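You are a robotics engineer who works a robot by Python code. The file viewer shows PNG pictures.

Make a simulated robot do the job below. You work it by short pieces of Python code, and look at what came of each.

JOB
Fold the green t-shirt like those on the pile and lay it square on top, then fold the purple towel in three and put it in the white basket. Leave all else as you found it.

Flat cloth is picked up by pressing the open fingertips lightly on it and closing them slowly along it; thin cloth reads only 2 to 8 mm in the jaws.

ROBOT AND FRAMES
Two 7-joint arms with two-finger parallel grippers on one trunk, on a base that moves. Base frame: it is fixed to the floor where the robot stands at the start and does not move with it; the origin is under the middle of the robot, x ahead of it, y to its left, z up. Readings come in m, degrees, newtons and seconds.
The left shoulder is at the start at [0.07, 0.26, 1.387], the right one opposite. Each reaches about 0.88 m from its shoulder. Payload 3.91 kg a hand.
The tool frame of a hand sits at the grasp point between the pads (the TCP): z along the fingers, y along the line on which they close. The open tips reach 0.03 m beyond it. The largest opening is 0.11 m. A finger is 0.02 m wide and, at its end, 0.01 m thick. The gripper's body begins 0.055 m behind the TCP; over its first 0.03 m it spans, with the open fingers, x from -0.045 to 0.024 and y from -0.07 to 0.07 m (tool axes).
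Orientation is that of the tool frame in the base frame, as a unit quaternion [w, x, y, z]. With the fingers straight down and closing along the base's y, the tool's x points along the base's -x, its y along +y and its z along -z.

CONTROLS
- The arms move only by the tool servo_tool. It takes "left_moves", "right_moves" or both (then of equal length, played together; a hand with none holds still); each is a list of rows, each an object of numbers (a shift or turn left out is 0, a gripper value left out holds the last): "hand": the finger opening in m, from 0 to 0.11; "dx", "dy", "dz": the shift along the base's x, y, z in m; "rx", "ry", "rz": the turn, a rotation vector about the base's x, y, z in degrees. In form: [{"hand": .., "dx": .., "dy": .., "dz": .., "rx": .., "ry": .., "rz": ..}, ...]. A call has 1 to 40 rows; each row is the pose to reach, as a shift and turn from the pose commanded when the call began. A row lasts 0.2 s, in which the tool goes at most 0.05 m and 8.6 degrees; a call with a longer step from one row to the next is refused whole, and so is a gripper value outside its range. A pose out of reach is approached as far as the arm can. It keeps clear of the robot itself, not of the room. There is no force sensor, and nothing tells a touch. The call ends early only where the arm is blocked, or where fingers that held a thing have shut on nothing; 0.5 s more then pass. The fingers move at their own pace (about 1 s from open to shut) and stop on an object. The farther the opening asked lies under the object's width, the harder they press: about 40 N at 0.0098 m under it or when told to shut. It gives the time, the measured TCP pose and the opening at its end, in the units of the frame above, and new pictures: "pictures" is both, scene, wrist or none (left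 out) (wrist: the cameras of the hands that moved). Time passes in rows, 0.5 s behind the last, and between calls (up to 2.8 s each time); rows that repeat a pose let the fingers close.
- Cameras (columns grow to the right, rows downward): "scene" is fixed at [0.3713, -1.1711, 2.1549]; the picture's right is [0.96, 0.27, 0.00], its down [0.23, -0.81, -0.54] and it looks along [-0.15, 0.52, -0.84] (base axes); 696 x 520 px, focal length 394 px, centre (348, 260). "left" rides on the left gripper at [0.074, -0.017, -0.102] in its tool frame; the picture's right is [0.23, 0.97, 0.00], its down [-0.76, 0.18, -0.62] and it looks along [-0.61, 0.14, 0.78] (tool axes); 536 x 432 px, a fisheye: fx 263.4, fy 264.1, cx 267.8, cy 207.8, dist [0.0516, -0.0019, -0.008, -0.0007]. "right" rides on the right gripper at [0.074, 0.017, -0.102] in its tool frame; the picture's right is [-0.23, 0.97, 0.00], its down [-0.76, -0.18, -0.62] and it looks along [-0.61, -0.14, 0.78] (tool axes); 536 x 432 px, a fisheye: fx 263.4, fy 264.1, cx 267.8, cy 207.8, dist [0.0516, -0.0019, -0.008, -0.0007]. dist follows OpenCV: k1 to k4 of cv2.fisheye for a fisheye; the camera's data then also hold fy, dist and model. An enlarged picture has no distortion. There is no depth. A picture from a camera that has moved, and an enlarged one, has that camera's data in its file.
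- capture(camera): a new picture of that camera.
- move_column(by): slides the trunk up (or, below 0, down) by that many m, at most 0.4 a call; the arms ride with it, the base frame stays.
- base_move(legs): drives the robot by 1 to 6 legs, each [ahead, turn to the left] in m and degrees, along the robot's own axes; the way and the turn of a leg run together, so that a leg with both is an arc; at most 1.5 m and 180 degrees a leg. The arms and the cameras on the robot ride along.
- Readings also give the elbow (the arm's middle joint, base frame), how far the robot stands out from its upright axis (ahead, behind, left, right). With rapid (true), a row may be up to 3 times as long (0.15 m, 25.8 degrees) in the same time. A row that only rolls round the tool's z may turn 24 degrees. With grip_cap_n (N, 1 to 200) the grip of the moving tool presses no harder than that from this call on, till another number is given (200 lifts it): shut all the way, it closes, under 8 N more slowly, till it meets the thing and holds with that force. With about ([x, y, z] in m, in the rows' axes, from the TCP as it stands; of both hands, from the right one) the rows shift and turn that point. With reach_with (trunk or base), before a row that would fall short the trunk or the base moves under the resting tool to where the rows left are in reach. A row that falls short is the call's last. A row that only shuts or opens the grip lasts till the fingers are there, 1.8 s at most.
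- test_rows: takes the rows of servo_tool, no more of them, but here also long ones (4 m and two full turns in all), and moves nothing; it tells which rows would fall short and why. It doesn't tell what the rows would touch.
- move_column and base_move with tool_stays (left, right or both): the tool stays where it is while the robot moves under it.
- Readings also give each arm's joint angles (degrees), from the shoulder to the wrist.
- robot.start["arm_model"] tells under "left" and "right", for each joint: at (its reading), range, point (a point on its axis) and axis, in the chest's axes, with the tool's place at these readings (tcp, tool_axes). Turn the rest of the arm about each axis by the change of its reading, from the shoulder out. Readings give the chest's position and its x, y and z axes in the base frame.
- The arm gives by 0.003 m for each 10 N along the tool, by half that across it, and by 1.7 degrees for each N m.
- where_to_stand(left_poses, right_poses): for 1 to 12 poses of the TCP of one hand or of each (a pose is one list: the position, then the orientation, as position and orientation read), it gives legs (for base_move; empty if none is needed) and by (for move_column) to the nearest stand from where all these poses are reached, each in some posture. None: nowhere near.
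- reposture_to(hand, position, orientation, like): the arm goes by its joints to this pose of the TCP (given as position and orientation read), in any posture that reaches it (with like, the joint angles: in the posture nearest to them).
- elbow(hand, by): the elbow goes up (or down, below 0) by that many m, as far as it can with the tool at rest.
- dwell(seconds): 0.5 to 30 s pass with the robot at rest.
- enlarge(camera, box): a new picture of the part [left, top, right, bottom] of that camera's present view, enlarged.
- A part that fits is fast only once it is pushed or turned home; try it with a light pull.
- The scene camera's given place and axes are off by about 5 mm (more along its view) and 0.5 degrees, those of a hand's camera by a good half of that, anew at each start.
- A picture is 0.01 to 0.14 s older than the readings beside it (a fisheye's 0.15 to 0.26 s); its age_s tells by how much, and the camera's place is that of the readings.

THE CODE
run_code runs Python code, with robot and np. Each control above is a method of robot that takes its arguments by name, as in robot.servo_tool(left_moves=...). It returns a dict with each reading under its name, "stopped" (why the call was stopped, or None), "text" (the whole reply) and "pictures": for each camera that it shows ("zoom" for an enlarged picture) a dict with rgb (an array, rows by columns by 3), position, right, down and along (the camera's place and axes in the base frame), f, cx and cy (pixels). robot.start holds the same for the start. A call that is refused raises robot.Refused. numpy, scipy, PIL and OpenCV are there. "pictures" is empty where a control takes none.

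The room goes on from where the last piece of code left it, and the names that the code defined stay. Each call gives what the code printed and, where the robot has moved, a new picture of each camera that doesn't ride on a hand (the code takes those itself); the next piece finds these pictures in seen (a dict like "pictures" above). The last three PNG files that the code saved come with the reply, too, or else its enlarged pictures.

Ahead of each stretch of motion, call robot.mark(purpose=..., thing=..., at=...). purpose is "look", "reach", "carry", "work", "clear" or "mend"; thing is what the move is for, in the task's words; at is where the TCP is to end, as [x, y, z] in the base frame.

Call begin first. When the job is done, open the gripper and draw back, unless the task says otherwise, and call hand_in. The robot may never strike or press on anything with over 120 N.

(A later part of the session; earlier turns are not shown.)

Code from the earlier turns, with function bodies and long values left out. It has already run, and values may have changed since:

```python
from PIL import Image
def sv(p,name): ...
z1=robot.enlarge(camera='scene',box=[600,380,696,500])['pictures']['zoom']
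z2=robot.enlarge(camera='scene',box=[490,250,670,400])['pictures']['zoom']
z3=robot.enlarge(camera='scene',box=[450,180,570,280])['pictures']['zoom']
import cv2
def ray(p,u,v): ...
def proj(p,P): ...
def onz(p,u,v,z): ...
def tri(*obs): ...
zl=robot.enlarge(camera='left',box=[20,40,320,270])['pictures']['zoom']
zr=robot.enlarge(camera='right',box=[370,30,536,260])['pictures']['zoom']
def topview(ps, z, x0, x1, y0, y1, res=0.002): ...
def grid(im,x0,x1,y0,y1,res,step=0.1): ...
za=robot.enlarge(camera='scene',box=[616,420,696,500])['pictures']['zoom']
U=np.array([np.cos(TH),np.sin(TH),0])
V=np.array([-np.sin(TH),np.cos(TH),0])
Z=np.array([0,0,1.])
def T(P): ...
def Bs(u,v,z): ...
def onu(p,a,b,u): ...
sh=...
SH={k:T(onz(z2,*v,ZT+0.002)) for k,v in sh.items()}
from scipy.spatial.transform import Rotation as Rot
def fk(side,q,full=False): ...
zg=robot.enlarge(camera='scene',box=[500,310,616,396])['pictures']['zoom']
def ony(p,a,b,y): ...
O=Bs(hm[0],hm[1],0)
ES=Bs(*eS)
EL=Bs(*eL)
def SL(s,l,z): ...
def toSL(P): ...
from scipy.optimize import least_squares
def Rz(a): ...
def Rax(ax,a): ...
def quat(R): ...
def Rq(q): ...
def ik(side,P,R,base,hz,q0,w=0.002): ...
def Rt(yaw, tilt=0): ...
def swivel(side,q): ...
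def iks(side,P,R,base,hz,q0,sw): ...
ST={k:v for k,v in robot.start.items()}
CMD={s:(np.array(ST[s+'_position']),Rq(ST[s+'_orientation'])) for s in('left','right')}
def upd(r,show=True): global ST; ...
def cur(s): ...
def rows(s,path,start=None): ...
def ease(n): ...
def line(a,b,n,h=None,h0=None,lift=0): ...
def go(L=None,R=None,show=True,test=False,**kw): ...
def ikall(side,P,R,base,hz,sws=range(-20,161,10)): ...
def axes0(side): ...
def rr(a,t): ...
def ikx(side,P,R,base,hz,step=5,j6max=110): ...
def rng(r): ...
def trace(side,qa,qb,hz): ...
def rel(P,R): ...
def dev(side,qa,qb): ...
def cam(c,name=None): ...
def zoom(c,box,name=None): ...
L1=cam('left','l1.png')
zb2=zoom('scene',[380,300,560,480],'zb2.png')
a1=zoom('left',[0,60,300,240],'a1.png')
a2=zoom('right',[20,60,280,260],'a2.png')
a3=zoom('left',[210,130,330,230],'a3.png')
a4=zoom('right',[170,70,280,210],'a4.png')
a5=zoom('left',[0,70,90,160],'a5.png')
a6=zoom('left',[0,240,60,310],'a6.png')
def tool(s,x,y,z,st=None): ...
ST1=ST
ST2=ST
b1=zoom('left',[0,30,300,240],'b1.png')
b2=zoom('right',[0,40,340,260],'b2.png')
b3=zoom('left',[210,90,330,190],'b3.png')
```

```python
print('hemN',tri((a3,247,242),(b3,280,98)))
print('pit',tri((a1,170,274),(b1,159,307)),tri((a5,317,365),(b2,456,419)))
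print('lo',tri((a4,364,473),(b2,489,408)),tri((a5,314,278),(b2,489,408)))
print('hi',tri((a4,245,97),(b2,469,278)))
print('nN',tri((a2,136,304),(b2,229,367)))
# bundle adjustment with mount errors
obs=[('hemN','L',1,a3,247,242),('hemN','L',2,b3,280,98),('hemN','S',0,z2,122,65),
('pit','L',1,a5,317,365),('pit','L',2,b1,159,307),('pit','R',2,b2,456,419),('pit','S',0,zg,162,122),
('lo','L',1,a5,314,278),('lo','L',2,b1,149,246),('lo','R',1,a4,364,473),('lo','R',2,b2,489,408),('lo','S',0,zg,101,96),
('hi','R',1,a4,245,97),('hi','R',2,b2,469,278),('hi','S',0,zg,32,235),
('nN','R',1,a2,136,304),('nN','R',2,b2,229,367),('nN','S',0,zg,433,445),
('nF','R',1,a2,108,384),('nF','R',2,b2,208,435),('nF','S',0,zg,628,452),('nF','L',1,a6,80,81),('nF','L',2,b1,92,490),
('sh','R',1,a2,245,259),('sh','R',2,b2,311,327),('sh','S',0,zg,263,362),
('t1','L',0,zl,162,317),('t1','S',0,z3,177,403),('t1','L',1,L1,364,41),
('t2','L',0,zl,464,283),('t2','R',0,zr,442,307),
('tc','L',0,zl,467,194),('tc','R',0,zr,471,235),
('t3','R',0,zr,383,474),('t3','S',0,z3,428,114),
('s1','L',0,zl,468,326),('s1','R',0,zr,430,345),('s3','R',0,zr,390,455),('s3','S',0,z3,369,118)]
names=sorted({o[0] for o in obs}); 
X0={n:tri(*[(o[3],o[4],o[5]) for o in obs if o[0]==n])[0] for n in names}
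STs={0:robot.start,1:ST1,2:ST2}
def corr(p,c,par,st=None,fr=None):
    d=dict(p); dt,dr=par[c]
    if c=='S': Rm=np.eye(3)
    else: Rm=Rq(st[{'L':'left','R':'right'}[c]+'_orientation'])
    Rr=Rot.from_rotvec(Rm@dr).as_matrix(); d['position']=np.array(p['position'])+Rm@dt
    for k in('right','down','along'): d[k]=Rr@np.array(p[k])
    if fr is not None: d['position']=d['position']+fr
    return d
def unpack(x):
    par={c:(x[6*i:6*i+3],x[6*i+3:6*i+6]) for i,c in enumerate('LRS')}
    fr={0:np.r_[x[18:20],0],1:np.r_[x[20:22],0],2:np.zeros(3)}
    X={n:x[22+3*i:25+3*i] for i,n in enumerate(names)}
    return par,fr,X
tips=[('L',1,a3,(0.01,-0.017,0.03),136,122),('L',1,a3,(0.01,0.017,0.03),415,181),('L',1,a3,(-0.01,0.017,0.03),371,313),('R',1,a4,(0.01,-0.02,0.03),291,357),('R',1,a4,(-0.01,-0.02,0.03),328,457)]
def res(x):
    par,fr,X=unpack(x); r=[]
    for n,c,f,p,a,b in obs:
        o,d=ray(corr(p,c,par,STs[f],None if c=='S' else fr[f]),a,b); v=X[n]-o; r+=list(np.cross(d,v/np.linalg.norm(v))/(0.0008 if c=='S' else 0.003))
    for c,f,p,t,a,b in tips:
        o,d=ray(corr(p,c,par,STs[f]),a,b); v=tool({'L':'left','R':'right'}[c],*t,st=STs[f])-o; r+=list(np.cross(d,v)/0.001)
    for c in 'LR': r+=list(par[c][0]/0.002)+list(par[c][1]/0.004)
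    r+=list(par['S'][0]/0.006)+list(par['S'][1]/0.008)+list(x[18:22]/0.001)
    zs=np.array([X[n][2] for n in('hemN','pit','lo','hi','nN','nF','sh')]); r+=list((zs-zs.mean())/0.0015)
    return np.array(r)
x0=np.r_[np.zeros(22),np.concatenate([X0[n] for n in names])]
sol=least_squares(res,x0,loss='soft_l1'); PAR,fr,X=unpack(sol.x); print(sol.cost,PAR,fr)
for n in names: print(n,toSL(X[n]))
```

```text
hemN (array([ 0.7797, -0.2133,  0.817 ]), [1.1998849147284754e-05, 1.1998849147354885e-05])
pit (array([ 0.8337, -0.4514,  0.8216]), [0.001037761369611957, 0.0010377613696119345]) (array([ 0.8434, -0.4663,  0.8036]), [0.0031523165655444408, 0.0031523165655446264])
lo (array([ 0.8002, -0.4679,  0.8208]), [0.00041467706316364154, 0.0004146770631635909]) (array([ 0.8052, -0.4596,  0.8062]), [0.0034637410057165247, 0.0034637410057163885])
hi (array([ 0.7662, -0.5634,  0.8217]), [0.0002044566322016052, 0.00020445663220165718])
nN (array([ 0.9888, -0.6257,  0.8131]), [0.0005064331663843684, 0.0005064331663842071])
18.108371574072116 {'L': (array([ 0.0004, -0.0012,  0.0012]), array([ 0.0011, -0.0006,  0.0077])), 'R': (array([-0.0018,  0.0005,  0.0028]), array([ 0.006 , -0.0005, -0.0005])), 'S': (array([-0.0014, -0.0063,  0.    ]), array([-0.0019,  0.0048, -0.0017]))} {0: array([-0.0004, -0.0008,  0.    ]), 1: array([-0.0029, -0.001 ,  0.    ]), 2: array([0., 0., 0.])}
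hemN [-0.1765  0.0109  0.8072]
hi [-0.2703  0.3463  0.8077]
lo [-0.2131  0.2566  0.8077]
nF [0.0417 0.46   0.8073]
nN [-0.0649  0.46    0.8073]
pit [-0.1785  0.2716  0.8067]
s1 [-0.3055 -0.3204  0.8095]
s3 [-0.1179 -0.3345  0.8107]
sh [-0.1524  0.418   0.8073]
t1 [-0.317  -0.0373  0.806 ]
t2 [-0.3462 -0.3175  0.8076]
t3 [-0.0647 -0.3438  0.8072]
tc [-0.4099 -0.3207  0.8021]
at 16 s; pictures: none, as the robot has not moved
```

```python
print(ST1['chest position'],ST2['chest position'],ST1['chest axes'],ST2['chest axes'])
print(tri((b1,149,246),(b2,489,408)),tri((b1,159,307),(b2,456,419)),tri((b1,92,490),(b2,208,435)))
def unpack(x):
    par={c:(x[6*i:6*i+3],x[6*i+3:6*i+6]) for i,c in enumerate('LRS')}
    fr={0:np.zeros(3),1:np.r_[x[18:20],0],2:np.r_[x[20:22],0]}
    X={n:x[22+3*i:25+3*i] for i,n in enumerate(names)}
    return par,fr,X
res0=res
def res2(x):
    r=res0(x); r[-11:-7]*=0.1; return r
sol=least_squares(res2,x0,loss='soft_l1'); PAR,fr,X=unpack(sol.x); print(sol.cost,PAR,fr)
for n in names: print(n,toSL(X[n]-fr[2]))
Sc=lambda p:corr(p,'S',PAR,None,-fr[2])
zs=np.mean([X[n][2] for n in('hemN','pit','lo','hi','nN','nF','sh')]);print(zs)
SH2={k:toSL(onz(Sc(z2),*v,zs)) for k,v in sh.items()}
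for k,v in SH2.items(): print(k,v)
```

```text
[0.4387, -0.4832, 1.4258] [0.5023, -0.4578, 1.4258] [[0.9305, 0.3662, -0.0001], [-0.3662, 0.9305, 0.0004], [0.0003, -0.0003, 1.0]] [[0.9305, 0.3663, 0.0015], [-0.3663, 0.9305, 0.0001], [-0.0013, -0.0007, 1.0]]
(array([ 0.8027, -0.4616,  0.8076]), [0.0008974922709800601, 0.0008974922709802071]) (array([ 0.841 , -0.4684,  0.8058]), [0.0012159307792619204, 0.0012159307792623344]) (array([ 1.106 , -0.6044,  0.8037]), [0.0012384464627405404, 0.0012384464627406358])
12.464962032912815 {'L': (array([ 0.0007, -0.0015,  0.001 ]), array([-0.0003, -0.0005,  0.0041])), 'R': (array([-0.0012,  0.0001,  0.002 ]), array([ 0.0038, -0.0013, -0.0025])), 'S': (array([-0.002 , -0.0023,  0.0009]), array([-0.0016,  0.0035, -0.0012]))} {0: array([0., 0., 0.]), 1: array([-0.002 ,  0.0044,  0.    ]), 2: array([0.0016, 0.006 , 0.    ])}
hemN [-0.1768  0.0106  0.8064]
hi [-0.2707  0.3467  0.807 ]
lo [-0.2132  0.2565  0.8073]
nF [0.0429 0.4602 0.8065]
nN [-0.0644  0.4605  0.8066]
pit [-0.1784  0.2715  0.8062]
s1 [-0.3091 -0.3161  0.8116]
s3 [-0.1185 -0.3342  0.811 ]
sh [-0.152   0.4186  0.8067]
t1 [-0.3186 -0.036   0.8081]
t2 [-0.3496 -0.3131  0.8097]
t3 [-0.0654 -0.3433  0.8079]
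tc [-0.4129 -0.3161  0.8042]
0.8066695953491017
hemN [-0.1758  0.0105  0.8067]
hemF [0.1563 0.0085 0.8067]
pitN [-0.1777  0.2736  0.8067]
pitF [0.156  0.2726 0.8067]
cuffN_lo [-0.2129  0.256   0.8067]
cuffN_hi [-0.2702  0.3474  0.8067]
cuffF_lo [0.1945 0.2554 0.8067]
cuffF_hi [0.2487 0.3491 0.8067]
shN [-0.1512  0.4174  0.8067]
shF [0.1308 0.4171 0.8067]
neckN [-0.0642  0.4598  0.8067]
neckF [0.0441 0.4599 0.8067]
neckC [-0.0062  0.4447  0.8067]
at 16 s; pictures: none, as the robot has not moved
```

```python
O=O-0.010*ES+0.0095*EL
ZC=0.8067; ZT=0.8035
def sync(*ss):
    for s in ss or('left','right'): CMD[s]=cur(s)
sync()
def go(L=None,R=None,show=True,test=False,**kw):
    a={}
    if L: a['left_moves']=rows('left',L,CMD['left'])
    if R: a['right_moves']=rows('right',R,CMD['right'])
    if test: return robot.test_rows(**a)['text']
    r=upd(robot.servo_tool(**a,**kw),show)
    for s,p in(('left',L),('right',R)):
        if p:
            e=np.linalg.norm(cur(s)[0]-p[-1][0])
            if r.get('stopped') or e>0.008: print(s,'short by',e,r['text'][:300]); sync(s)
            else: CMD[s]=(np.array(p[-1][0]),p[-1][1])
    return r
def mark(p,t,P): robot.mark(purpose=p,thing=t,at=[float(x) for x in P])
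def hc(side,p):  # hand picture with mount correction
    return corr(p,side[0].upper(),PAR,ST)
nrm=np.array([0.847,0.53])
cR=np.array([-0.2315,0.292])+nrm*0.029
gL=SL(-0.154,0.029,0.843); gR=SL(*cR,0.843)
mark('reach','green t-shirt',gR)
go(L=line(CMD['left'],(gL,Rt(0)),4),R=line(CMD['right'],(gR,Rt(58)),4,0.036))
c1=zoom('left',[180,90,360,230],'c1.png'); c2=zoom('right',[170,70,380,230],'c2.png')
```

```text
left SL [-0.1529  0.0284  0.8424] T [ 0.6696 -0.5007  0.8424] w 0.0339 q [-1.5, 0.4, -28.6, 94.7, -3.0, -93.3, 23.4] elbow [ 0.396  -0.3533  1.046 ]
right SL [-0.2056  0.3071  0.8427] T [ 0.5829 -0.7708  0.8427] w 0.036 q [55.4, 22.4, -121.3, 108.1, -54.7, -43.6, 121.1] elbow [ 0.6785 -0.976   1.207 ]
base [0.5058, -0.4602, 21.5] [ 0.3147 -0.6071] chest z 1.4252 t 17.4
at 17 s; pictures: scene, c1.png, c2.png
```

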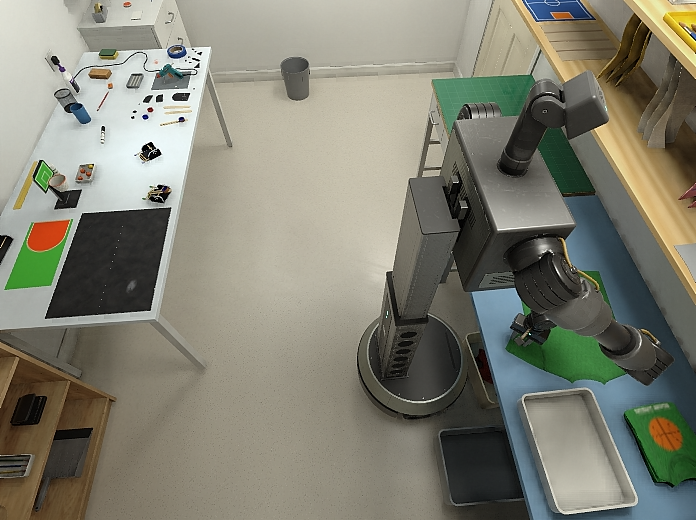

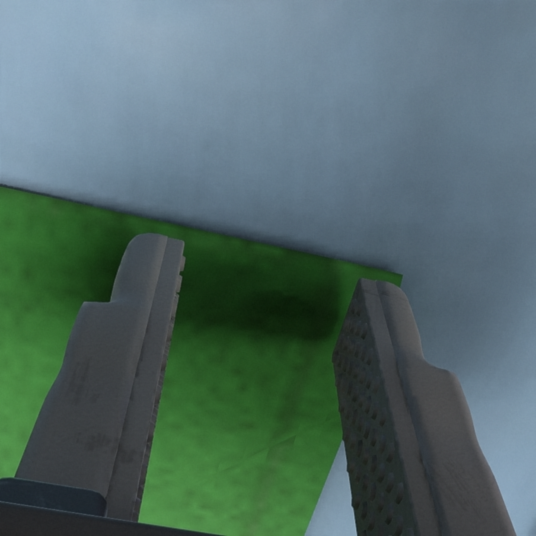

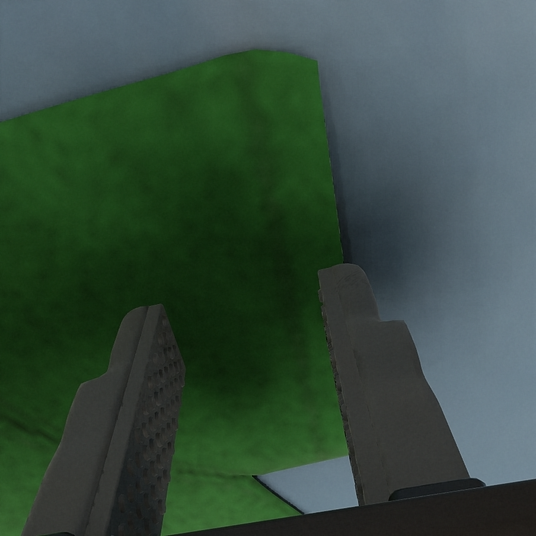

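```python
b3c=corr(b3,'L',PAR,ST2); b2c=corr(b2,'R',PAR,ST2)
for o in [((b3c,280,98),(hc('left',c1),402,275)),((b2c,469,278),(hc('right',c2),317,61)),((b2c,456,419),(hc('right',c2),252,475))]:
    P,e=tri(*o); print(toSL(P),e)
print(toSL(onz(hc('left',c1),402,275,ZC)),toSL(onz(hc('right',c2),317,61,ZC)),toSL(onz(hc('right',c2),343,260,ZC)))
print('tips',toSL(tool('right',0,0.018,0.03)),toSL(tool('right',0,-0.018,0.03)),toSL(tool('left',0.01,0.017,0.03)))
```

```text
[-0.1675  0.0023  0.8132] [0.0012943025189238206, 0.0012943025189236835]
[-0.2588  0.3374  0.8149] [0.0020729523507225208, 0.00207295235072239]
[-0.1678  0.2634  0.8077] [0.0014766077123962136, 0.0014766077123961057]
[-0.1634  0.0008  0.8067] [-0.2566  0.3366  0.8067] [-0.2335  0.3     0.8067]
tips [-0.2209  0.2976  0.8127] [-0.1904  0.3167  0.8127] [-0.163   0.0115  0.8124]
at 17 s; pictures: none, as the robot has not moved
```

```python
gL=SL(-0.153,0.0285,0.835); gR=SL(cR[0]+0.002,cR[1],0.835)
mark('reach','green t-shirt',gR)
go(L=line(CMD['left'],(gL,Rt(0)),2),R=line(CMD['right'],(gR,Rt(58)),2))
c3=zoom('left',[180,90,360,230],'c3.png'); c4=zoom('right',[170,70,380,230],'c4.png')
print(ST['left_orientation'],ST['right_orientation'],ST['chest axes'])
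```

```text
left SL [-0.1519  0.0286  0.8349] T [ 0.6706 -0.501   0.8349] w 0.0339 q [-1.3, 0.4, -28.6, 93.1, -2.9, -91.9, 23.4] elbow [ 0.3979 -0.354   1.046 ]
right SL [-0.2042  0.3073  0.8351] T [ 0.5843 -0.7711  0.8351] w 0.036 q [54.6, 22.5, -121.3, 106.5, -53.1, -43.4, 119.0] elbow [ 0.6763 -0.9763  1.204 ]
base [0.5058, -0.4602, 21.5] [ 0.3147 -0.6071] chest z 1.4252 t 18.8
[-0.002, -0.116, 0.993, -0.001] [0.0, -0.582, 0.813, 0.0] [[0.9305, 0.3663, -0.0001], [-0.3663, 0.9305, 0.0001], [0.0002, 0.0, 1.0]]
at 19 s; pictures: scene, c3.png, c4.png
```

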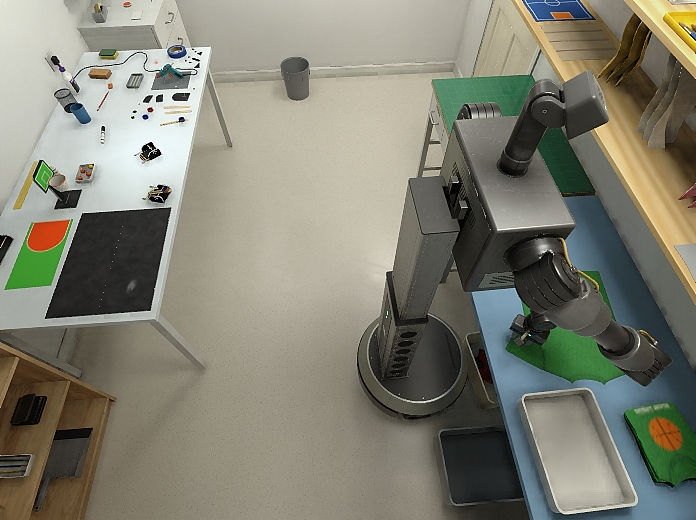

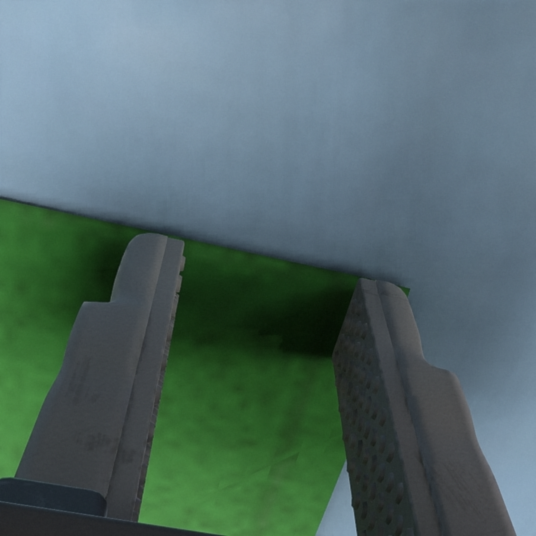

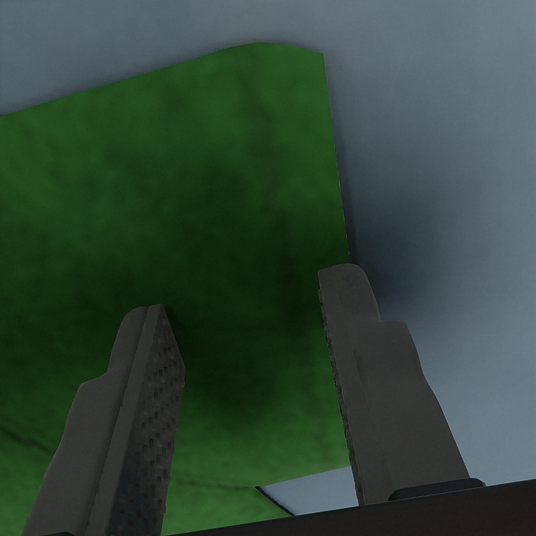

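```python
Pc=onz(c1,402,275,ZC); print('pred',proj(c3,Pc),'seen 409,289')
Pc2=onz(c2,317,61,ZC); print('pred',proj(c4,Pc2),'seen 324,54')
gL=gL-Z*0.003; gR=gR-Z*0.003
go(L=[(gL,Rt(0),None)],R=[(gR,Rt(58),None)])
c5=zoom('left',[180,90,360,230],'c5.png'); c6=zoom('right',[170,70,380,230],'c6.png')
print('pred',proj(c5,onz(c3,409,289,ZC)),proj(c6,onz(c4,324,54,ZC)))
print(ST['left_orientation'],ST['right_orientation'],ST['chest axes'])
```

```text
pred [409.3516 287.8159] seen 409,289
pred [326.6948  61.4559] seen 324,54
left SL [-0.152   0.0285  0.8327] T [ 0.6705 -0.5009  0.8327] w 0.0339 q [-1.2, 0.4, -28.8, 92.6, -2.9, -91.4, 23.5] elbow [ 0.3979 -0.354   1.046 ]
right SL [-0.2043  0.3072  0.8328] T [ 0.5842 -0.771   0.8328] w 0.036 q [54.4, 22.5, -121.3, 106.0, -52.6, -43.3, 118.3] elbow [ 0.6754 -0.9759  1.203 ]
base [0.5058, -0.4602, 21.5] [ 0.3147 -0.6071] chest z 1.4254 t 19.3
pred [411.2282 294.6748] [325.1145  55.6444]
[-0.001, -0.117, 0.993, -0.001] [0.0, -0.583, 0.813, 0.0] [[0.9305, 0.3664, 0.0002], [-0.3664, 0.9305, -0.0001], [-0.0002, 0.0, 1.0]]
at 19 s; pictures: scene, c5.png, c6.png
```

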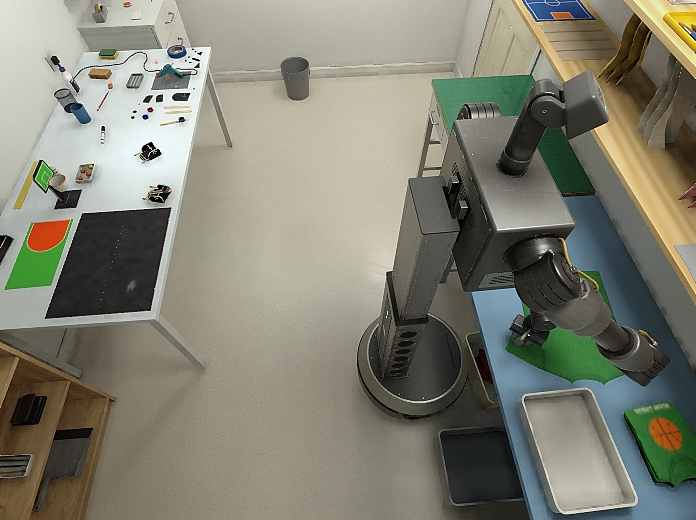

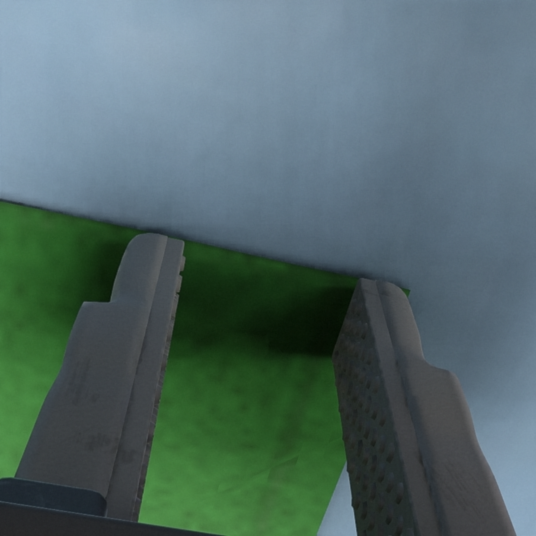

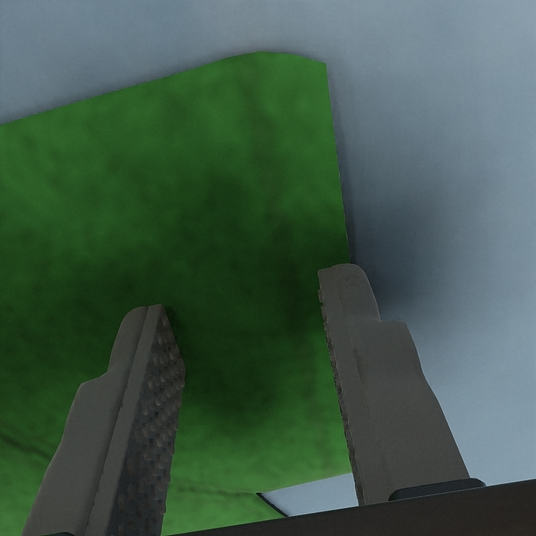

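```python
ZP=0.8325
def pinch(P,R,w0,dirn,n=7,wend=0.005,frac=1.0):
    ws=list(np.linspace(w0,0.013,n)[1:])+[0,0,0,0]
    return [(np.array(P)+np.array(dirn)*frac*(w0-max(w,wend))/2,R,w) for w in ws]
gL[2]=ZP; gR[2]=ZP
dR=nrm[0]*ES+nrm[1]*EL
mark('reach','green t-shirt',gR+dR*0.015)
go(L=pinch(gL,Rt(0),0.034,EL),R=pinch(gR,Rt(58),0.036,dR))
def wv(n1='wl.png',n2='wr.png'):
    return zoom('left',[130,50,410,270],n1),zoom('right',[130,50,410,270],n2)
d1,d2=wv()
```

```text
left SL [-0.1525  0.0425  0.8327] T [ 0.6682 -0.5147  0.8327] w 0.0046 q [-0.7, 0.2, -31.2, 92.0, -2.1, -91.1, 25.3] elbow [ 0.4013 -0.3564  1.047 ]
right SL [-0.1914  0.3147  0.8329] T [ 0.5961 -0.7801  0.8329] w 0.0043 q [55.3, 23.8, -120.9, 105.1, -52.1, -41.4, 116.0] elbow [ 0.6763 -0.9848  1.209 ]
base [0.5058, -0.4602, 21.5] [ 0.3147 -0.6071] chest z 1.4252 t 21.4
at 21 s; pictures: scene, wl.png, wr.png
```

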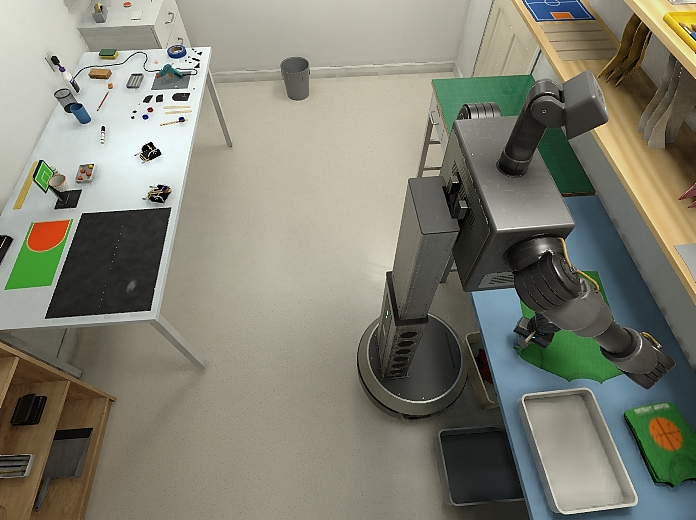

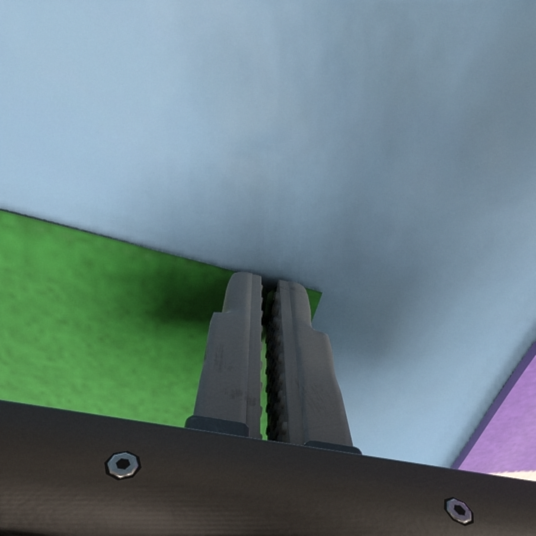

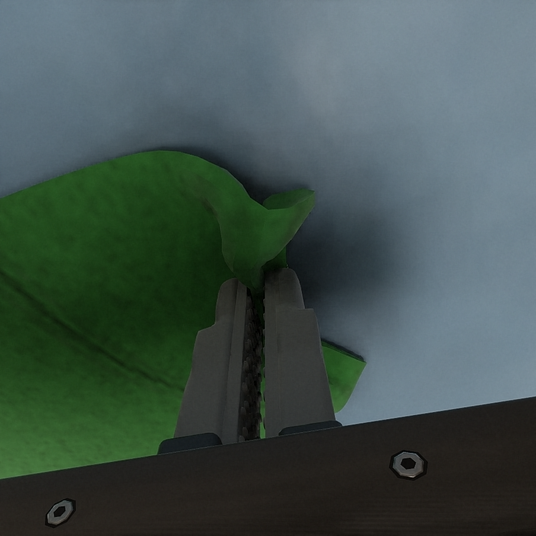

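```python
e1=zoom('left',[225,130,315,220],'e1.png'); e2=cam('left','e2.png'); e3=cam('right','e3.png')
print(toSL(onz(hc('left',d1),322,292,ZC)))
```

```text
[-0.1637  0.025   0.8067]
at 21 s; pictures: e1.png, e2.png, e3.png
```

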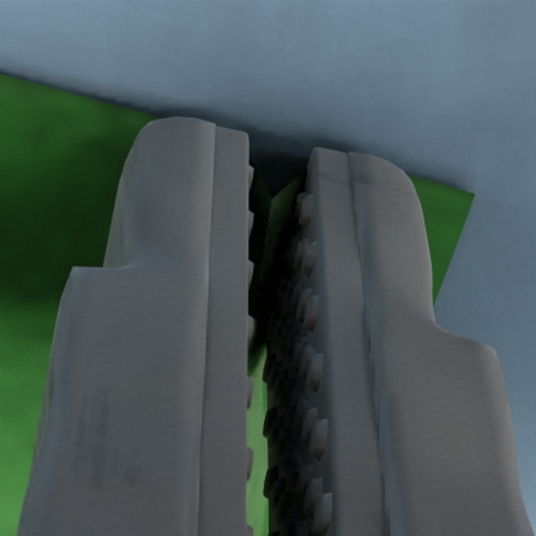

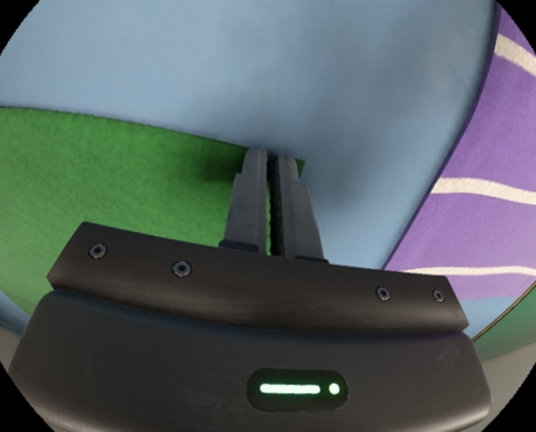

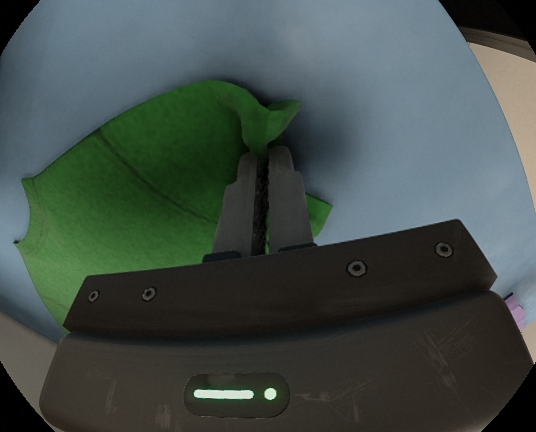

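```python
p1=zoom('scene',[610,395,696,459],'p1.png')
z1c=Sc(z1); b2c=corr(b2,'R',PAR,ST2)
P,e=tri((z1c,601,98),(b2c,103,503)); print('far corner',T(P),e)
P,e=tri((z1c,385,143),(b2c,33,393)); print('near corner',T(P),e)
P,e=tri((z1c,431,128),(b2c,30,428)); print('text',T(P),e)
P,e=tri((z1c,581,102),(b2c,88,497)); print('text',T(P),e)
def topT(ps,z,u0,u1,v0,v1,res=0.001,g=0.05):
    vs=np.arange(v1,v0,-res); us=np.arange(u1,u0,-res)
    Uu,Vv=np.meshgrid(us,vs,indexing='ij'); P=Uu[...,None]*U+Vv[...,None]*V+z*Z
    out=np.zeros(Uu.shape+(3,),np.uint8)
    for p in ps:
        uv=proj(p,P).astype(np.float32); h,w=p['rgb'].shape[:2]
        m=(uv[...,0]>=0)&(uv[...,0]<=w-1)&(uv[...,1]>=0)&(uv[...,1]<=h-1)&(((P-p['position'])@np.array(p['along']))>0)
        im=cv2.remap(np.ascontiguousarray(p['rgb']),uv[...,0],uv[...,1],cv2.INTER_CUBIC); out[m]=im[m]
    return grid(out,u0,u1,v0,v1,res,g)
def topS(ps,z,s0=-0.3,s1=0.3,l0=-0.08,l1=0.52,res=0.0008,g=0.05):
    ls=np.arange(l0,l1,res); ss=np.arange(s1,s0,-res)
    Uu,Vv=np.meshgrid(ss,ls,indexing='ij'); P=O+Uu[...,None]*ES+Vv[...,None]*EL+z*Z
    out=np.zeros(Uu.shape+(3,),np.uint8)
    for p in ps:
        uv=proj(p,P).astype(np.float32); h,w=p['rgb'].shape[:2]
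        m=(uv[...,0]>=0)&(uv[...,0]<=w-1)&(uv[...,1]>=0)&(uv[...,1]<=h-1)&(((P-p['position'])@np.array(p['along']))>0)
        im=cv2.remap(np.ascontiguousarray(p['rgb']),uv[...,0],uv[...,1],cv2.INTER_CUBIC); out[m]=im[m]
    return grid(out,s0,s1,-l1,-l0,res,g)
def svi(im,n): Image.fromarray(im).save(n)
svi(topT([z1c,Sc(za)],0.832,0.78,1.1,-1.3,-0.95,0.0005),'pt.png')
```

```text
far corner [ 0.9954 -1.0255  0.8394] [0.002517261048238248, 0.002517261048238116]
near corner [ 0.8216 -1.0426  0.8414] [0.0012302623550986894, 0.0012302623550988594]
text [ 0.8506 -1.0371  0.8553] [0.0007737056150049672, 0.0007737056150048158]
text [ 0.9731 -1.0283  0.847 ] [0.0026174121950231664, 0.002617412195023016]
at 21 s; pictures: p1.png, pt.png
```

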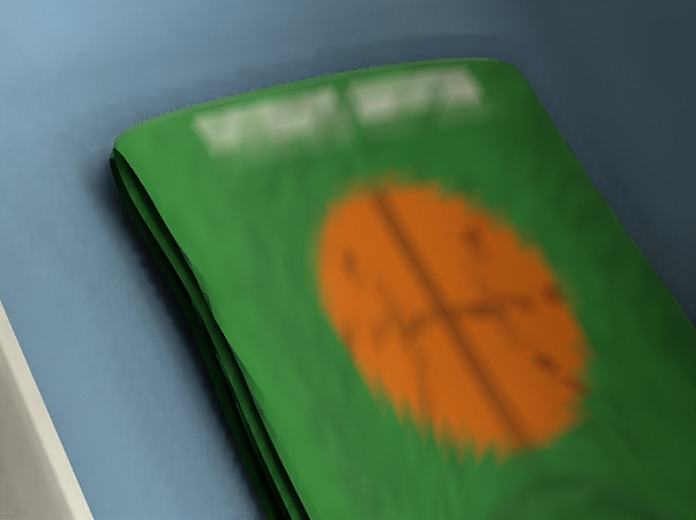

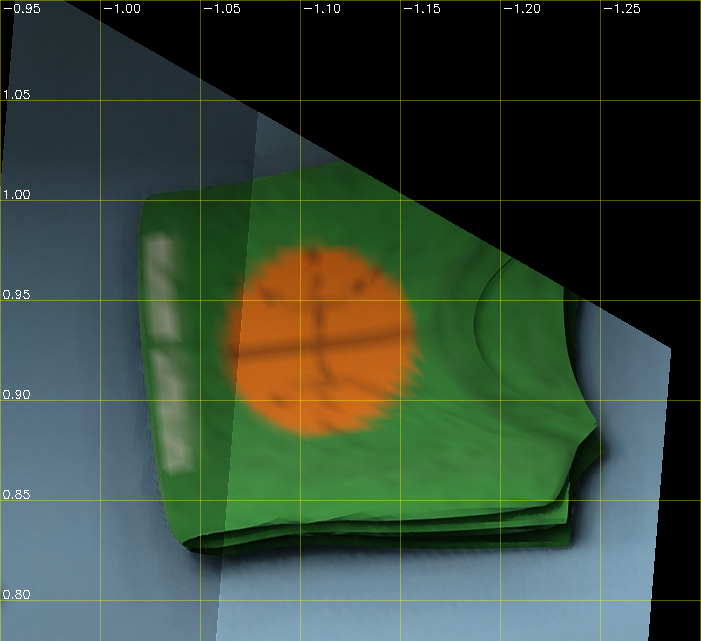

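```python
def tp(tip,R,h=None): return (np.array(tip)-R[:,2]*0.03,R,h)
def tipof(s): return CMD[s][0]+CMD[s][1][:,2]*0.03
def arc(t0,t1,H,Rf,n):
    out=[]
    for t in ease(n):
        t=min(t,1); a=np.pi*t; k=(1-np.cos(a))/2; k=0.8*k+0.2*t
        p=t0+(t1-t0)*k+Z*H*np.sin(a)
        out.append(tp(p,Rf(t)))
    return out
sm=lambda t,a,b:float(np.clip((t-a)/(b-a),0,1))
pL=arc(tipof('left'),SL(-0.052,0.041,ZT+0.016),0.034,lambda t:Rt(0,32*sm(t,0.25,1)),12)
pR=arc(tipof('right'),SL(0.003,0.315,ZT+0.02),0.07,lambda t:Rt(58+64*sm(t,0.1,0.9),18*sm(t,0.4,1)),12)
t=go(L=pL,R=pR,test=True); print(t)
bnow=lambda:(ST['chest position'][0],ST['chest position'][1],ST['robot x, y, heading'][2])
for i in (5,8,11):
    print([(round(o['sw']),T(o['E']).round(2),T(o['J']).round(2)) for o in ikx('right',pR[i][0],pR[i][1],bnow(),1.425,step=10) if o['sw']>60][::2])
```

```text
left hand would fall short: row 7, 8, 9, 10, 11, 12 (row 7: the arm would meet the robot's body; short by 0.016 m and 4.0 degrees; another posture of the arm reaches the last pose; with reach_with the robot looks for a place from which the rows are in reach)
[(106, array([ 0.69, -1.02,  1.25]), array([ 0.74, -0.81,  1.17]))]
[(99, array([ 0.69, -0.98,  1.23]), array([ 0.84, -0.82,  1.15])), (137, array([ 0.75, -0.95,  1.33]), array([ 0.82, -0.81,  1.15]))]
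[(107, array([ 0.7 , -0.92,  1.21]), array([ 0.89, -0.83,  1.1 ])), (133, array([ 0.72, -0.92,  1.26]), array([ 0.87, -0.8 ,  1.11])), (152, array([ 0.75, -0.89,  1.3 ]), array([ 0.85, -0.8 ,  1.11]))]
at 21 s; pictures: scene
```

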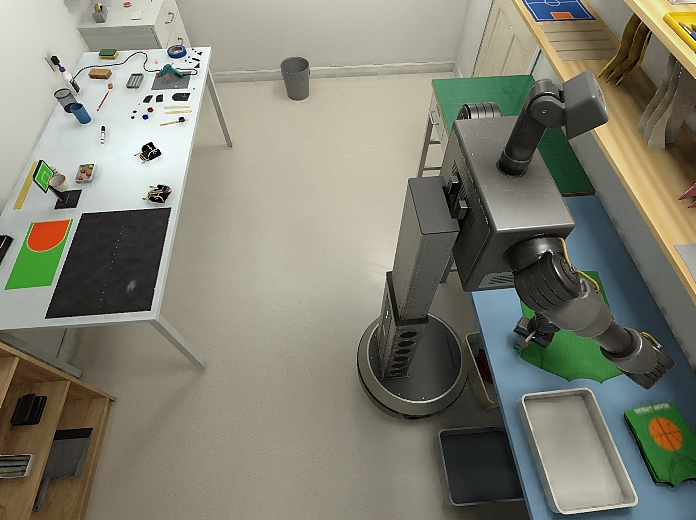

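```python
for tl,a in [(32,0.55),(28,0.6),(24,0.6),(20,0.6),(15,0.6),(10,0.6)]:
    pL=arc(tipof('left'),SL(-0.052,0.041,ZT+0.016),0.034,lambda t:Rt(0,tl*sm(t,a,1)),12)
    t=go(L=pL,R=pR,test=True); print(tl,a,t[:150])
    if 'every row' in t: break
if 'every row' in t:
    mark('work','green t-shirt',pR[-1][0])
    go(L=pL,R=pR)
    f1=cam('left','f1.png');f2=cam('right','f2.png');f3=zoom('scene',[490,250,670,400],'f3.png')
```

```text
32 0.55 left hand would fall short: row 8, 9, 10, 11, 12 (row 8: the arm would meet the robot's body; short by 0.008 m and 3.0 degrees; another posture of the
28 0.6 left hand would fall short: row 9, 10, 11, 12 (row 9: the arm would meet the robot's body; short by 0.015 m and 7.0 degrees; another posture of the ar
24 0.6 left hand would fall short: row 9, 10, 11, 12 (row 9: the arm would meet the robot's body; short by 0.013 m and 5.0 degrees; another posture of the ar
20 0.6 left hand would fall short: row 9, 10, 11, 12 (row 9: the arm would meet the robot's body; short by 0.009 m and 3.0 degrees; another posture of the ar
15 0.6 left hand would fall short: row 9, 10, 11, 12 (row 9: the arm would meet the robot's body; short by 0.003 m and 1.0 degrees; another posture of the ar
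10 0.6 left hand would fall short: row 10, 11, 12 (row 10: the arm would meet the robot's body; short by 0.005 m and 1.0 degrees; another posture of the arm
at 21 s; pictures: scene
```

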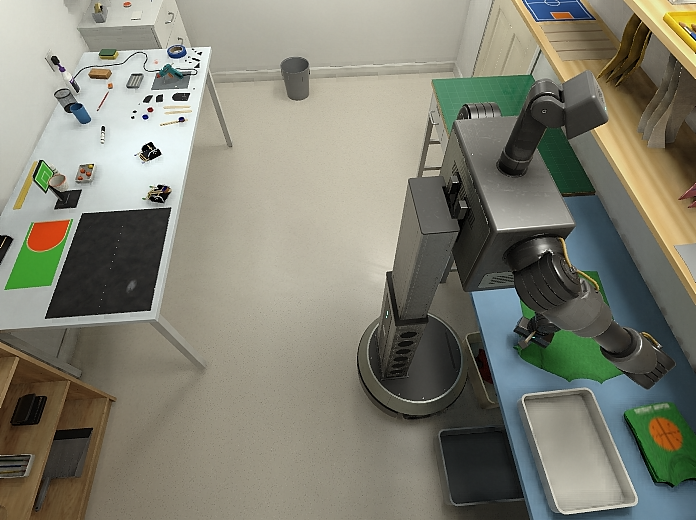

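```python
for tl in (0,15,32):
    pL=arc(tipof('left'),SL(-0.052,0.041,ZT+0.016),0.034,lambda t:Rt(0,tl*sm(t,0.5,1)),12)
    print(tl,go(L=pL,test=True)[:140])
    for i in (0,6,8,11):
        print('  ',i,[(round(o['sw']),np.round(o['q'][[0,1,3,4,5]]).astype(int).tolist(),round(o['E'][2],3)) for o in ikx('left',pL[i][0],pL[i][1],bnow(),1.425,step=5,j6max=115) if -8<o['sw']<50][::2])
```

```text
0 every row is in reach
   0 [(-2, [7, -4, 83, 80, -92], np.float64(1.054)), (-1, [0, -2, 91, -36, -93], np.float64(1.047)), (-1, [0, -1, 92, -29, -92], np.float64(1.047)), (-1, [0, -1, 92, -22, -92], np.float64(1.047)), (-1, [2, -3, 88, -55, -93], np.float64(1.049)), (0, [0, 0, 93, -9, -92], np.float64(1.046)), (0, [0, 0, 93, -2, -92], np.float64(1.046)), (0, [0, 0, 93, 5, -92], np.float64(1.046)), (0, [4, -1, 88, 58, -93], np.float64(1.05)), (1, [1, 1, 92, 19, -92], np.float64(1.047)), (1, [1, 1, 92, 26, -92], np.float64(1.047)), (1, [2, 0, 91, 32, -92], np.float64(1.047)), (1, [5, -4, 85, -72, -93], np.float64(1.052)), (3, [7, -4, 82, -82, -92], np.float64(1.055))]
   6 [(-6, [13, -12, 79, -77, -101], np.float64(1.071)), (-5, [11, -10, 82, -64, -100], np.float64(1.066)), (-5, [9, -9, 85, -50, -99], np.float64(1.062)), (-3, [8, -7, 87, -37, -98], np.float64(1.059)), (-2, [7, -6, 88, -22, -98], np.float64(1.057)), (-1, [7, -5, 89, -8, -98], np.float64(1.056)), (1, [8, -4, 89, 7, -98], np.float64(1.056)), (2, [9, -3, 88, 22, -98], np.float64(1.057)), (3, [11, -2, 87, 36, -98], np.float64(1.059)), (4, [12, -3, 85, 50, -99], np.float64(1.062)), (5, [15, -3, 82, 63, -100], np.float64(1.066)), (6, [17, -4, 79, 76, -101], np.float64(1.071))]
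   8 [(-7, [18, -11, 71, 77, -93], np.float64(1.081)), (-3, [16, -9, 74, 67, -94], np.float64(1.075)), (-1, [15, -7, 77, 56, -95], np.float64(1.071)), (0, [14, -6, 79, 44, -95], np.float64(1.067)), (0, [11, -6, 83, -15, -95], np.float64(1.062)), (0, [11, -6, 83, -9, -95], np.float64(1.062)), (0, [12, -7, 81, -35, -95], np.float64(1.065)), (0, [11, -5, 83, 5, -95], np.float64(1.061)), (0, [11, -5, 83, 12, -95], np.float64(1.062)), (0, [12, -5, 82, 25, -95], np.float64(1.063)), (1, [13, -7, 79, -48, -95], np.float64(1.068)), (2, [15, -8, 76, -59, -95], np.float64(1.072)), (4, [17, -8, 73, -70, -94], np.float64(1.077)), (8, [20, -7, 70, -79, -93], np.float64(1.082))]
   11 [(-7, [14, -10, 72, 45, -89], np.float64(1.073)), (-4, [13, -8, 74, 34, -90], np.float64(1.069)), (-2, [13, -7, 76, 22, -91], np.float64(1.067)), (-1, [13, -7, 77, 10, -91], np.float64(1.066)), (0, [13, -6, 77, -2, -91], np.float64(1.065)), (1, [13, -6, 77, -15, -91], np.float64(1.066)), (3, [14, -6, 75, -27, -91], np.float64(1.068)), (5, [15, -6, 74, -38, -90], np.float64(1.07)), (8, [17, -5, 72, -49, -89], np.float64(1.074)), (12, [19, -5, 69, -59, -87], np.float64(1.079)), (17, [22, -3, 66, -67, -85], np.float64(1.086)), (25, [25, -2, 64, -74, -80], np.float64(1.095)), (36, [29, 1, 62, -78, -73], np.float64(1.107)), (50, [34, 3, 61, -79, -63], np.float64(1.124))]
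15 left hand would fall short: row 9, 10, 11, 12 (row 9: the arm would meet the robot's body; short by 0.009 m and 2.0 degrees; another posture
   0 [(-2, [7, -4, 83, 80, -92], np.float64(1.054)), (-1, [0, -2, 91, -36, -93], np.float64(1.047)), (-1, [0, -1, 92, -29, -92], np.float64(1.047)), (-1, [0, -1, 92, -22, -92], np.float64(1.047)), (-1, [2, -3, 88, -55, -93], np.float64(1.049)), (0, [0, 0, 93, -9, -92], np.float64(1.046)), (0, [0, 0, 93, -2, -92], np.float64(1.046)), (0, [0, 0, 93, 5, -92], np.float64(1.046)), (0, [4, -1, 88, 58, -93], np.float64(1.05)), (1, [1, 1, 92, 19, -92], np.float64(1.047)), (1, [1, 1, 92, 26, -92], np.float64(1.047)), (1, [2, 0, 91, 32, -92], np.float64(1.047)), (1, [5, -4, 85, -72, -93], np.float64(1.052)), (3, [7, -4, 82, -82, -92], np.float64(1.055))]
   6 [(-8, [12, -12, 80, -60, -102], np.float64(1.069)), (-7, [10, -11, 83, -46, -101], np.float64(1.065)), (-5, [9, -9, 85, -32, -101], np.float64(1.062)), (-3, [9, -7, 86, -17, -100], np.float64(1.059)), (-2, [9, -6, 87, -2, -100], np.float64(1.058)), (0, [10, -5, 86, 13, -100], np.float64(1.059)), (2, [11, -4, 85, 27, -100], np.float64(1.06)), (3, [13, -3, 84, 42, -101], np.float64(1.063)), (5, [15, -3, 81, 56, -102], np.float64(1.067)), (6, [17, -4, 78, 69, -103], np.float64(1.072)), (8, [20, -4, 74, 83, -106], np.float64(1.079))]
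   8 [(-6, [24, -12, 59, 76, -101], np.float64(1.099)), (-5, [17, -11, 71, -40, -101], np.float64(1.08)), (-5, [18, -12, 70, -47, -102], np.float64(1.082)), (-4, [18, -12, 68, -53, -102], np.float64(1.085)), (-4, [15, -10, 75, -13, -101], np.float64(1.074)), (-4, [22, -10, 64, 66, -102], np.float64(1.091)), (-3, [15, -9, 75, 1, -101], np.float64(1.073)), (-3, [15, -9, 75, 8, -101], np.float64(1.074)), (-2, [16, -8, 74, 15, -101], np.float64(1.074)), (-2, [16, -8, 74, 22, -101], np.float64(1.075)), (-2, [17, -8, 73, 28, -101], np.float64(1.076)), (-2, [17, -8, 72, 35, -101], np.float64(1.078)), (0, [23, -13, 60, -75, -101], np.float64(1.098))]
   11 [(-7, [22, -12, 58, 30, -99], np.float64(1.097)), (-6, [22, -12, 60, 18, -99], np.float64(1.093)), (-5, [21, -11, 61, 5, -99], np.float64(1.091)), (-4, [21, -11, 61, -8, -99], np.float64(1.091)), (-3, [22, -12, 60, -21, -99], np.float64(1.093)), (-1, [23, -12, 57, -33, -99], np.float64(1.097)), (2, [25, -11, 54, -45, -98], np.float64(1.103)), (7, [27, -11, 50, -55, -96], np.float64(1.11)), (15, [31, -10, 44, -65, -93], np.float64(1.12)), (28, [35, -8, 39, -72, -86], np.float64(1.134)), (49, [39, -7, 33, -77, -74], np.float64(1.154))]
32 left hand would fall short: row 8, 9, 10, 11, 12 (row 8: the arm would meet the robot's body; short by 0.012 m and 4.0 degrees; another post
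   0 [(-2, [7, -4, 83, 80, -92], np.float64(1.054)), (-1, [0, -2, 91, -36, -93], np.float64(1.047)), (-1, [0, -1, 92, -29, -92], np.float64(1.047)), (-1, [0, -1, 92, -22, -92], np.float64(1.047)), (-1, [2, -3, 88, -55, -93], np.float64(1.049)), (0, [0, 0, 93, -9, -92], np.float64(1.046)), (0, [0, 0, 93, -2, -92], np.float64(1.046)), (0, [0, 0, 93, 5, -92], np.float64(1.046)), (0, [4, -1, 88, 58, -93], np.float64(1.05)), (1, [1, 1, 92, 19, -92], np.float64(1.047)), (1, [1, 1, 92, 26, -92], np.float64(1.047)), (1, [2, 0, 91, 32, -92], np.float64(1.047)), (1, [5, -4, 85, -72, -93], np.float64(1.052)), (3, [7, -4, 82, -82, -92], np.float64(1.055))]
   6 [(-7, [11, -11, 81, -34, -103], np.float64(1.067)), (-5, [10, -9, 83, -19, -103], np.float64(1.064)), (-3, [10, -7, 84, -4, -103], np.float64(1.062)), (-1, [11, -6, 83, 11, -103], np.float64(1.063)), (1, [12, -5, 82, 26, -103], np.float64(1.064)), (3, [14, -5, 81, 40, -104], np.float64(1.067)), (4, [17, -4, 78, 54, -105], np.float64(1.071)), (6, [19, -5, 74, 68, -106], np.float64(1.077)), (8, [22, -5, 70, 82, -109], np.float64(1.085))]
   8 [(-7, [26, -12, 55, 50, -106], np.float64(1.107)), (-6, [22, -14, 60, -29, -106], np.float64(1.097)), (-6, [23, -14, 59, -35, -106], np.float64(1.1)), (-6, [25, -12, 57, 44, -106], np.float64(1.103)), (-6, [24, -14, 57, -42, -106], np.float64(1.102)), (-5, [24, -12, 58, 37, -106], np.float64(1.1)), (-5, [22, -12, 62, 18, -106], np.float64(1.094)), (-5, [25, -14, 55, -48, -106], np.float64(1.105)), (-4, [26, -14, 53, -54, -106], np.float64(1.109)), (1, [29, -14, 48, -64, -105], np.float64(1.118)), (10, [32, -13, 41, -74, -102], np.float64(1.129)), (27, [36, -11, 34, -81, -94], np.float64(1.145))]
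   11 [(-4, [39, -16, 24, -4, -97], np.float64(1.163)), (13, [41, -15, 20, -16, -95], np.float64(1.171))]
at 21 s; pictures: scene
```

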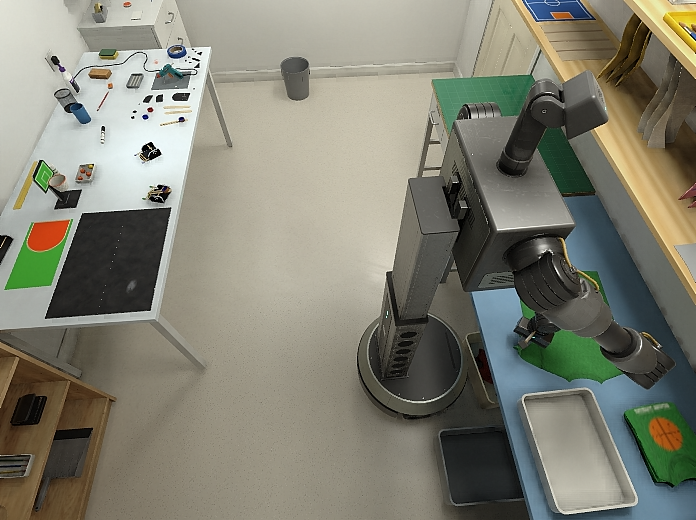

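```python
for tl,sl in [(28,12),(28,18),(22,14),(18,12),(12,8),(0,0)]:
    pL=arc(tipof('left'),SL(-0.052,0.041,ZT+0.016),0.034,lambda t:Rax(-ES,sl*sm(t,0.3,0.9))@Rt(0,tl*sm(t,0.5,1)),12)
    t=go(L=pL,R=pR,test=True); print(tl,sl,toSL(pL[-1][0]-0.19*pL[-1][1][:,2]),t[:150])
    if 'every row' in t: break
if 'every row' in t:
    mark('work','green t-shirt',pR[-1][0])
    go(L=pL,R=pR)
    f1=cam('left','f1.png');f2=cam('right','f2.png');f3=zoom('scene',[490,250,670,400],'f3.png')
```

```text
28 12 [0.0513 0.0006 1.0095] left hand would fall short: row 7, 8, 9, 10, 11, 12 (row 7: the arm would meet the robot's body; short by 0.008 m and 3.0 degrees; another posture of 
28 18 [ 0.0513 -0.019   1.0042] left hand would fall short: row 7, 8, 9, 10, 11, 12 (row 7: the arm would meet the robot's body; short by 0.015 m and 5.0 degrees; another posture of 
22 14 [ 0.0304 -0.0083  1.0174] left hand would fall short: row 7, 8, 9, 10, 11, 12 (row 7: the arm would meet the robot's body; short by 0.009 m and 3.0 degrees; another posture of 
18 12 [ 0.016  -0.0025  1.0242] left hand would fall short: row 7, 8, 9, 10, 11, 12 (row 7: the arm would meet the robot's body; short by 0.006 m and 1.0 degrees; another posture of 
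12 8 [-0.0063  0.0111  1.0326] left hand would fall short: row 8, 9, 10, 11, 12 (row 8: the arm would meet the robot's body; short by 0.01 m and 2.0 degrees; another posture of the 
0 0 [-0.052   0.041   1.0395] every row is in reach
Traceback (most recent call last):
  File "code37", line 8, in <module>
    go(L=pL,R=pR)
    ~~^^^^^^^^^^^
  File "code27", line 12, in go
    r=upd(robot.servo_tool(**a,**kw),show)
          ~~~~~~~~~~~~~~~~^^^^^^^^^^
Refused: row 6 steps farther than a row can; nothing moved
at 21 s; pictures: scene
```

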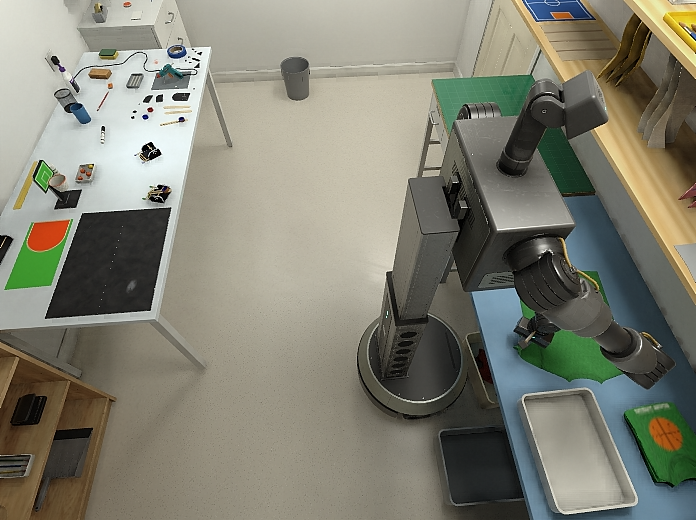

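```python
N=16
pR=arc(tipof('right'),SL(0.003,0.315,ZT+0.02),0.07,lambda t:Rt(58+64*t,18*sm(t,0.4,1)),N)
def maxstep(s,p):
    q=[CMD[s]]+[(a[0],a[1]) for a in p]
    return round(max(np.linalg.norm(b[0]-a[0]) for a,b in zip(q,q[1:])),3),round(max(np.degrees(Rot.from_matrix(b[1]@a[1].T).magnitude()) for a,b in zip(q,q[1:])),1)
print(maxstep('right',pR))
for tl in (25,15,8):
  for sl,yw in [(-6,0),(-12,0),(0,15),(0,-15),(-6,-15)]:
    pL=arc(tipof('left'),SL(-0.052,0.041,ZT+0.016),0.034,lambda t:Rax(-ES,sl*sm(t,0.1,0.7))@Rt(yw*t,tl*sm(t,0.5,1)),N)
    t=go(L=pL,test=True); print(tl,sl,yw,t[:130])
```

```text
(np.float64(0.024), np.float64(5.7))
25 -6 0 left hand would fall short: row 12, 13, 14, 15, 16 (row 12: the arm would meet the robot's body; short by 0.012 m and 4.0 degrees;
25 -12 0 left hand would fall short: row 12, 13, 14, 15, 16 (row 12: the arm would meet the robot's body; short by 0.007 m and 2.0 degrees;
25 0 15 left hand would fall short: row 11, 12, 13, 14, 15, 16 (row 11: the arm would meet the robot's body; short by 0.009 m and 3.0 degr
25 0 -15 left hand would fall short: row 11, 12, 13, 14, 15, 16 (row 11: the arm would meet the robot's body; short by 0.012 m and 4.0 degr
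25 -6 -15 left hand would fall short: row 11, 12, 13, 14, 15, 16 (row 11: the arm would meet the robot's body; short by 0.004 m and 1.0 degr
15 -6 0 left hand would fall short: row 13, 14, 15, 16 (row 13: the arm would meet the robot's body; short by 0.005 m and 1.0 degrees; ano
15 -12 0 left hand would fall short: row 15, 16 (row 15: the arm would meet the robot's body; short by 0.005 m and 1.0 degrees; the last po
15 0 15 left hand would fall short: row 12, 13, 14, 15, 16 (row 12: the arm would meet the robot's body; short by 0.007 m and 2.0 degrees;
15 0 -15 left hand would fall short: row 12, 13, 14, 15, 16 (row 12: the arm would meet the robot's body; short by 0.009 m and 2.0 degrees;
15 -6 -15 left hand would fall short: row 13, 14, 15, 16 (row 13: the arm would meet the robot's body; short by 0.007 m and 2.0 degrees; ano
8 -6 0 every row is in reach
8 -12 0 every row is in reach
8 0 15 left hand would fall short: row 14, 15, 16 (row 14: the arm would meet the robot's body; short by 0.006 m and 1.0 degrees; another
8 0 -15 left hand would fall short: row 14, 15, 16 (row 14: the arm would meet the robot's body; short by 0.008 m and 2.0 degrees; another
8 -6 -15 every row is in reach
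at 21 s; pictures: scene
```

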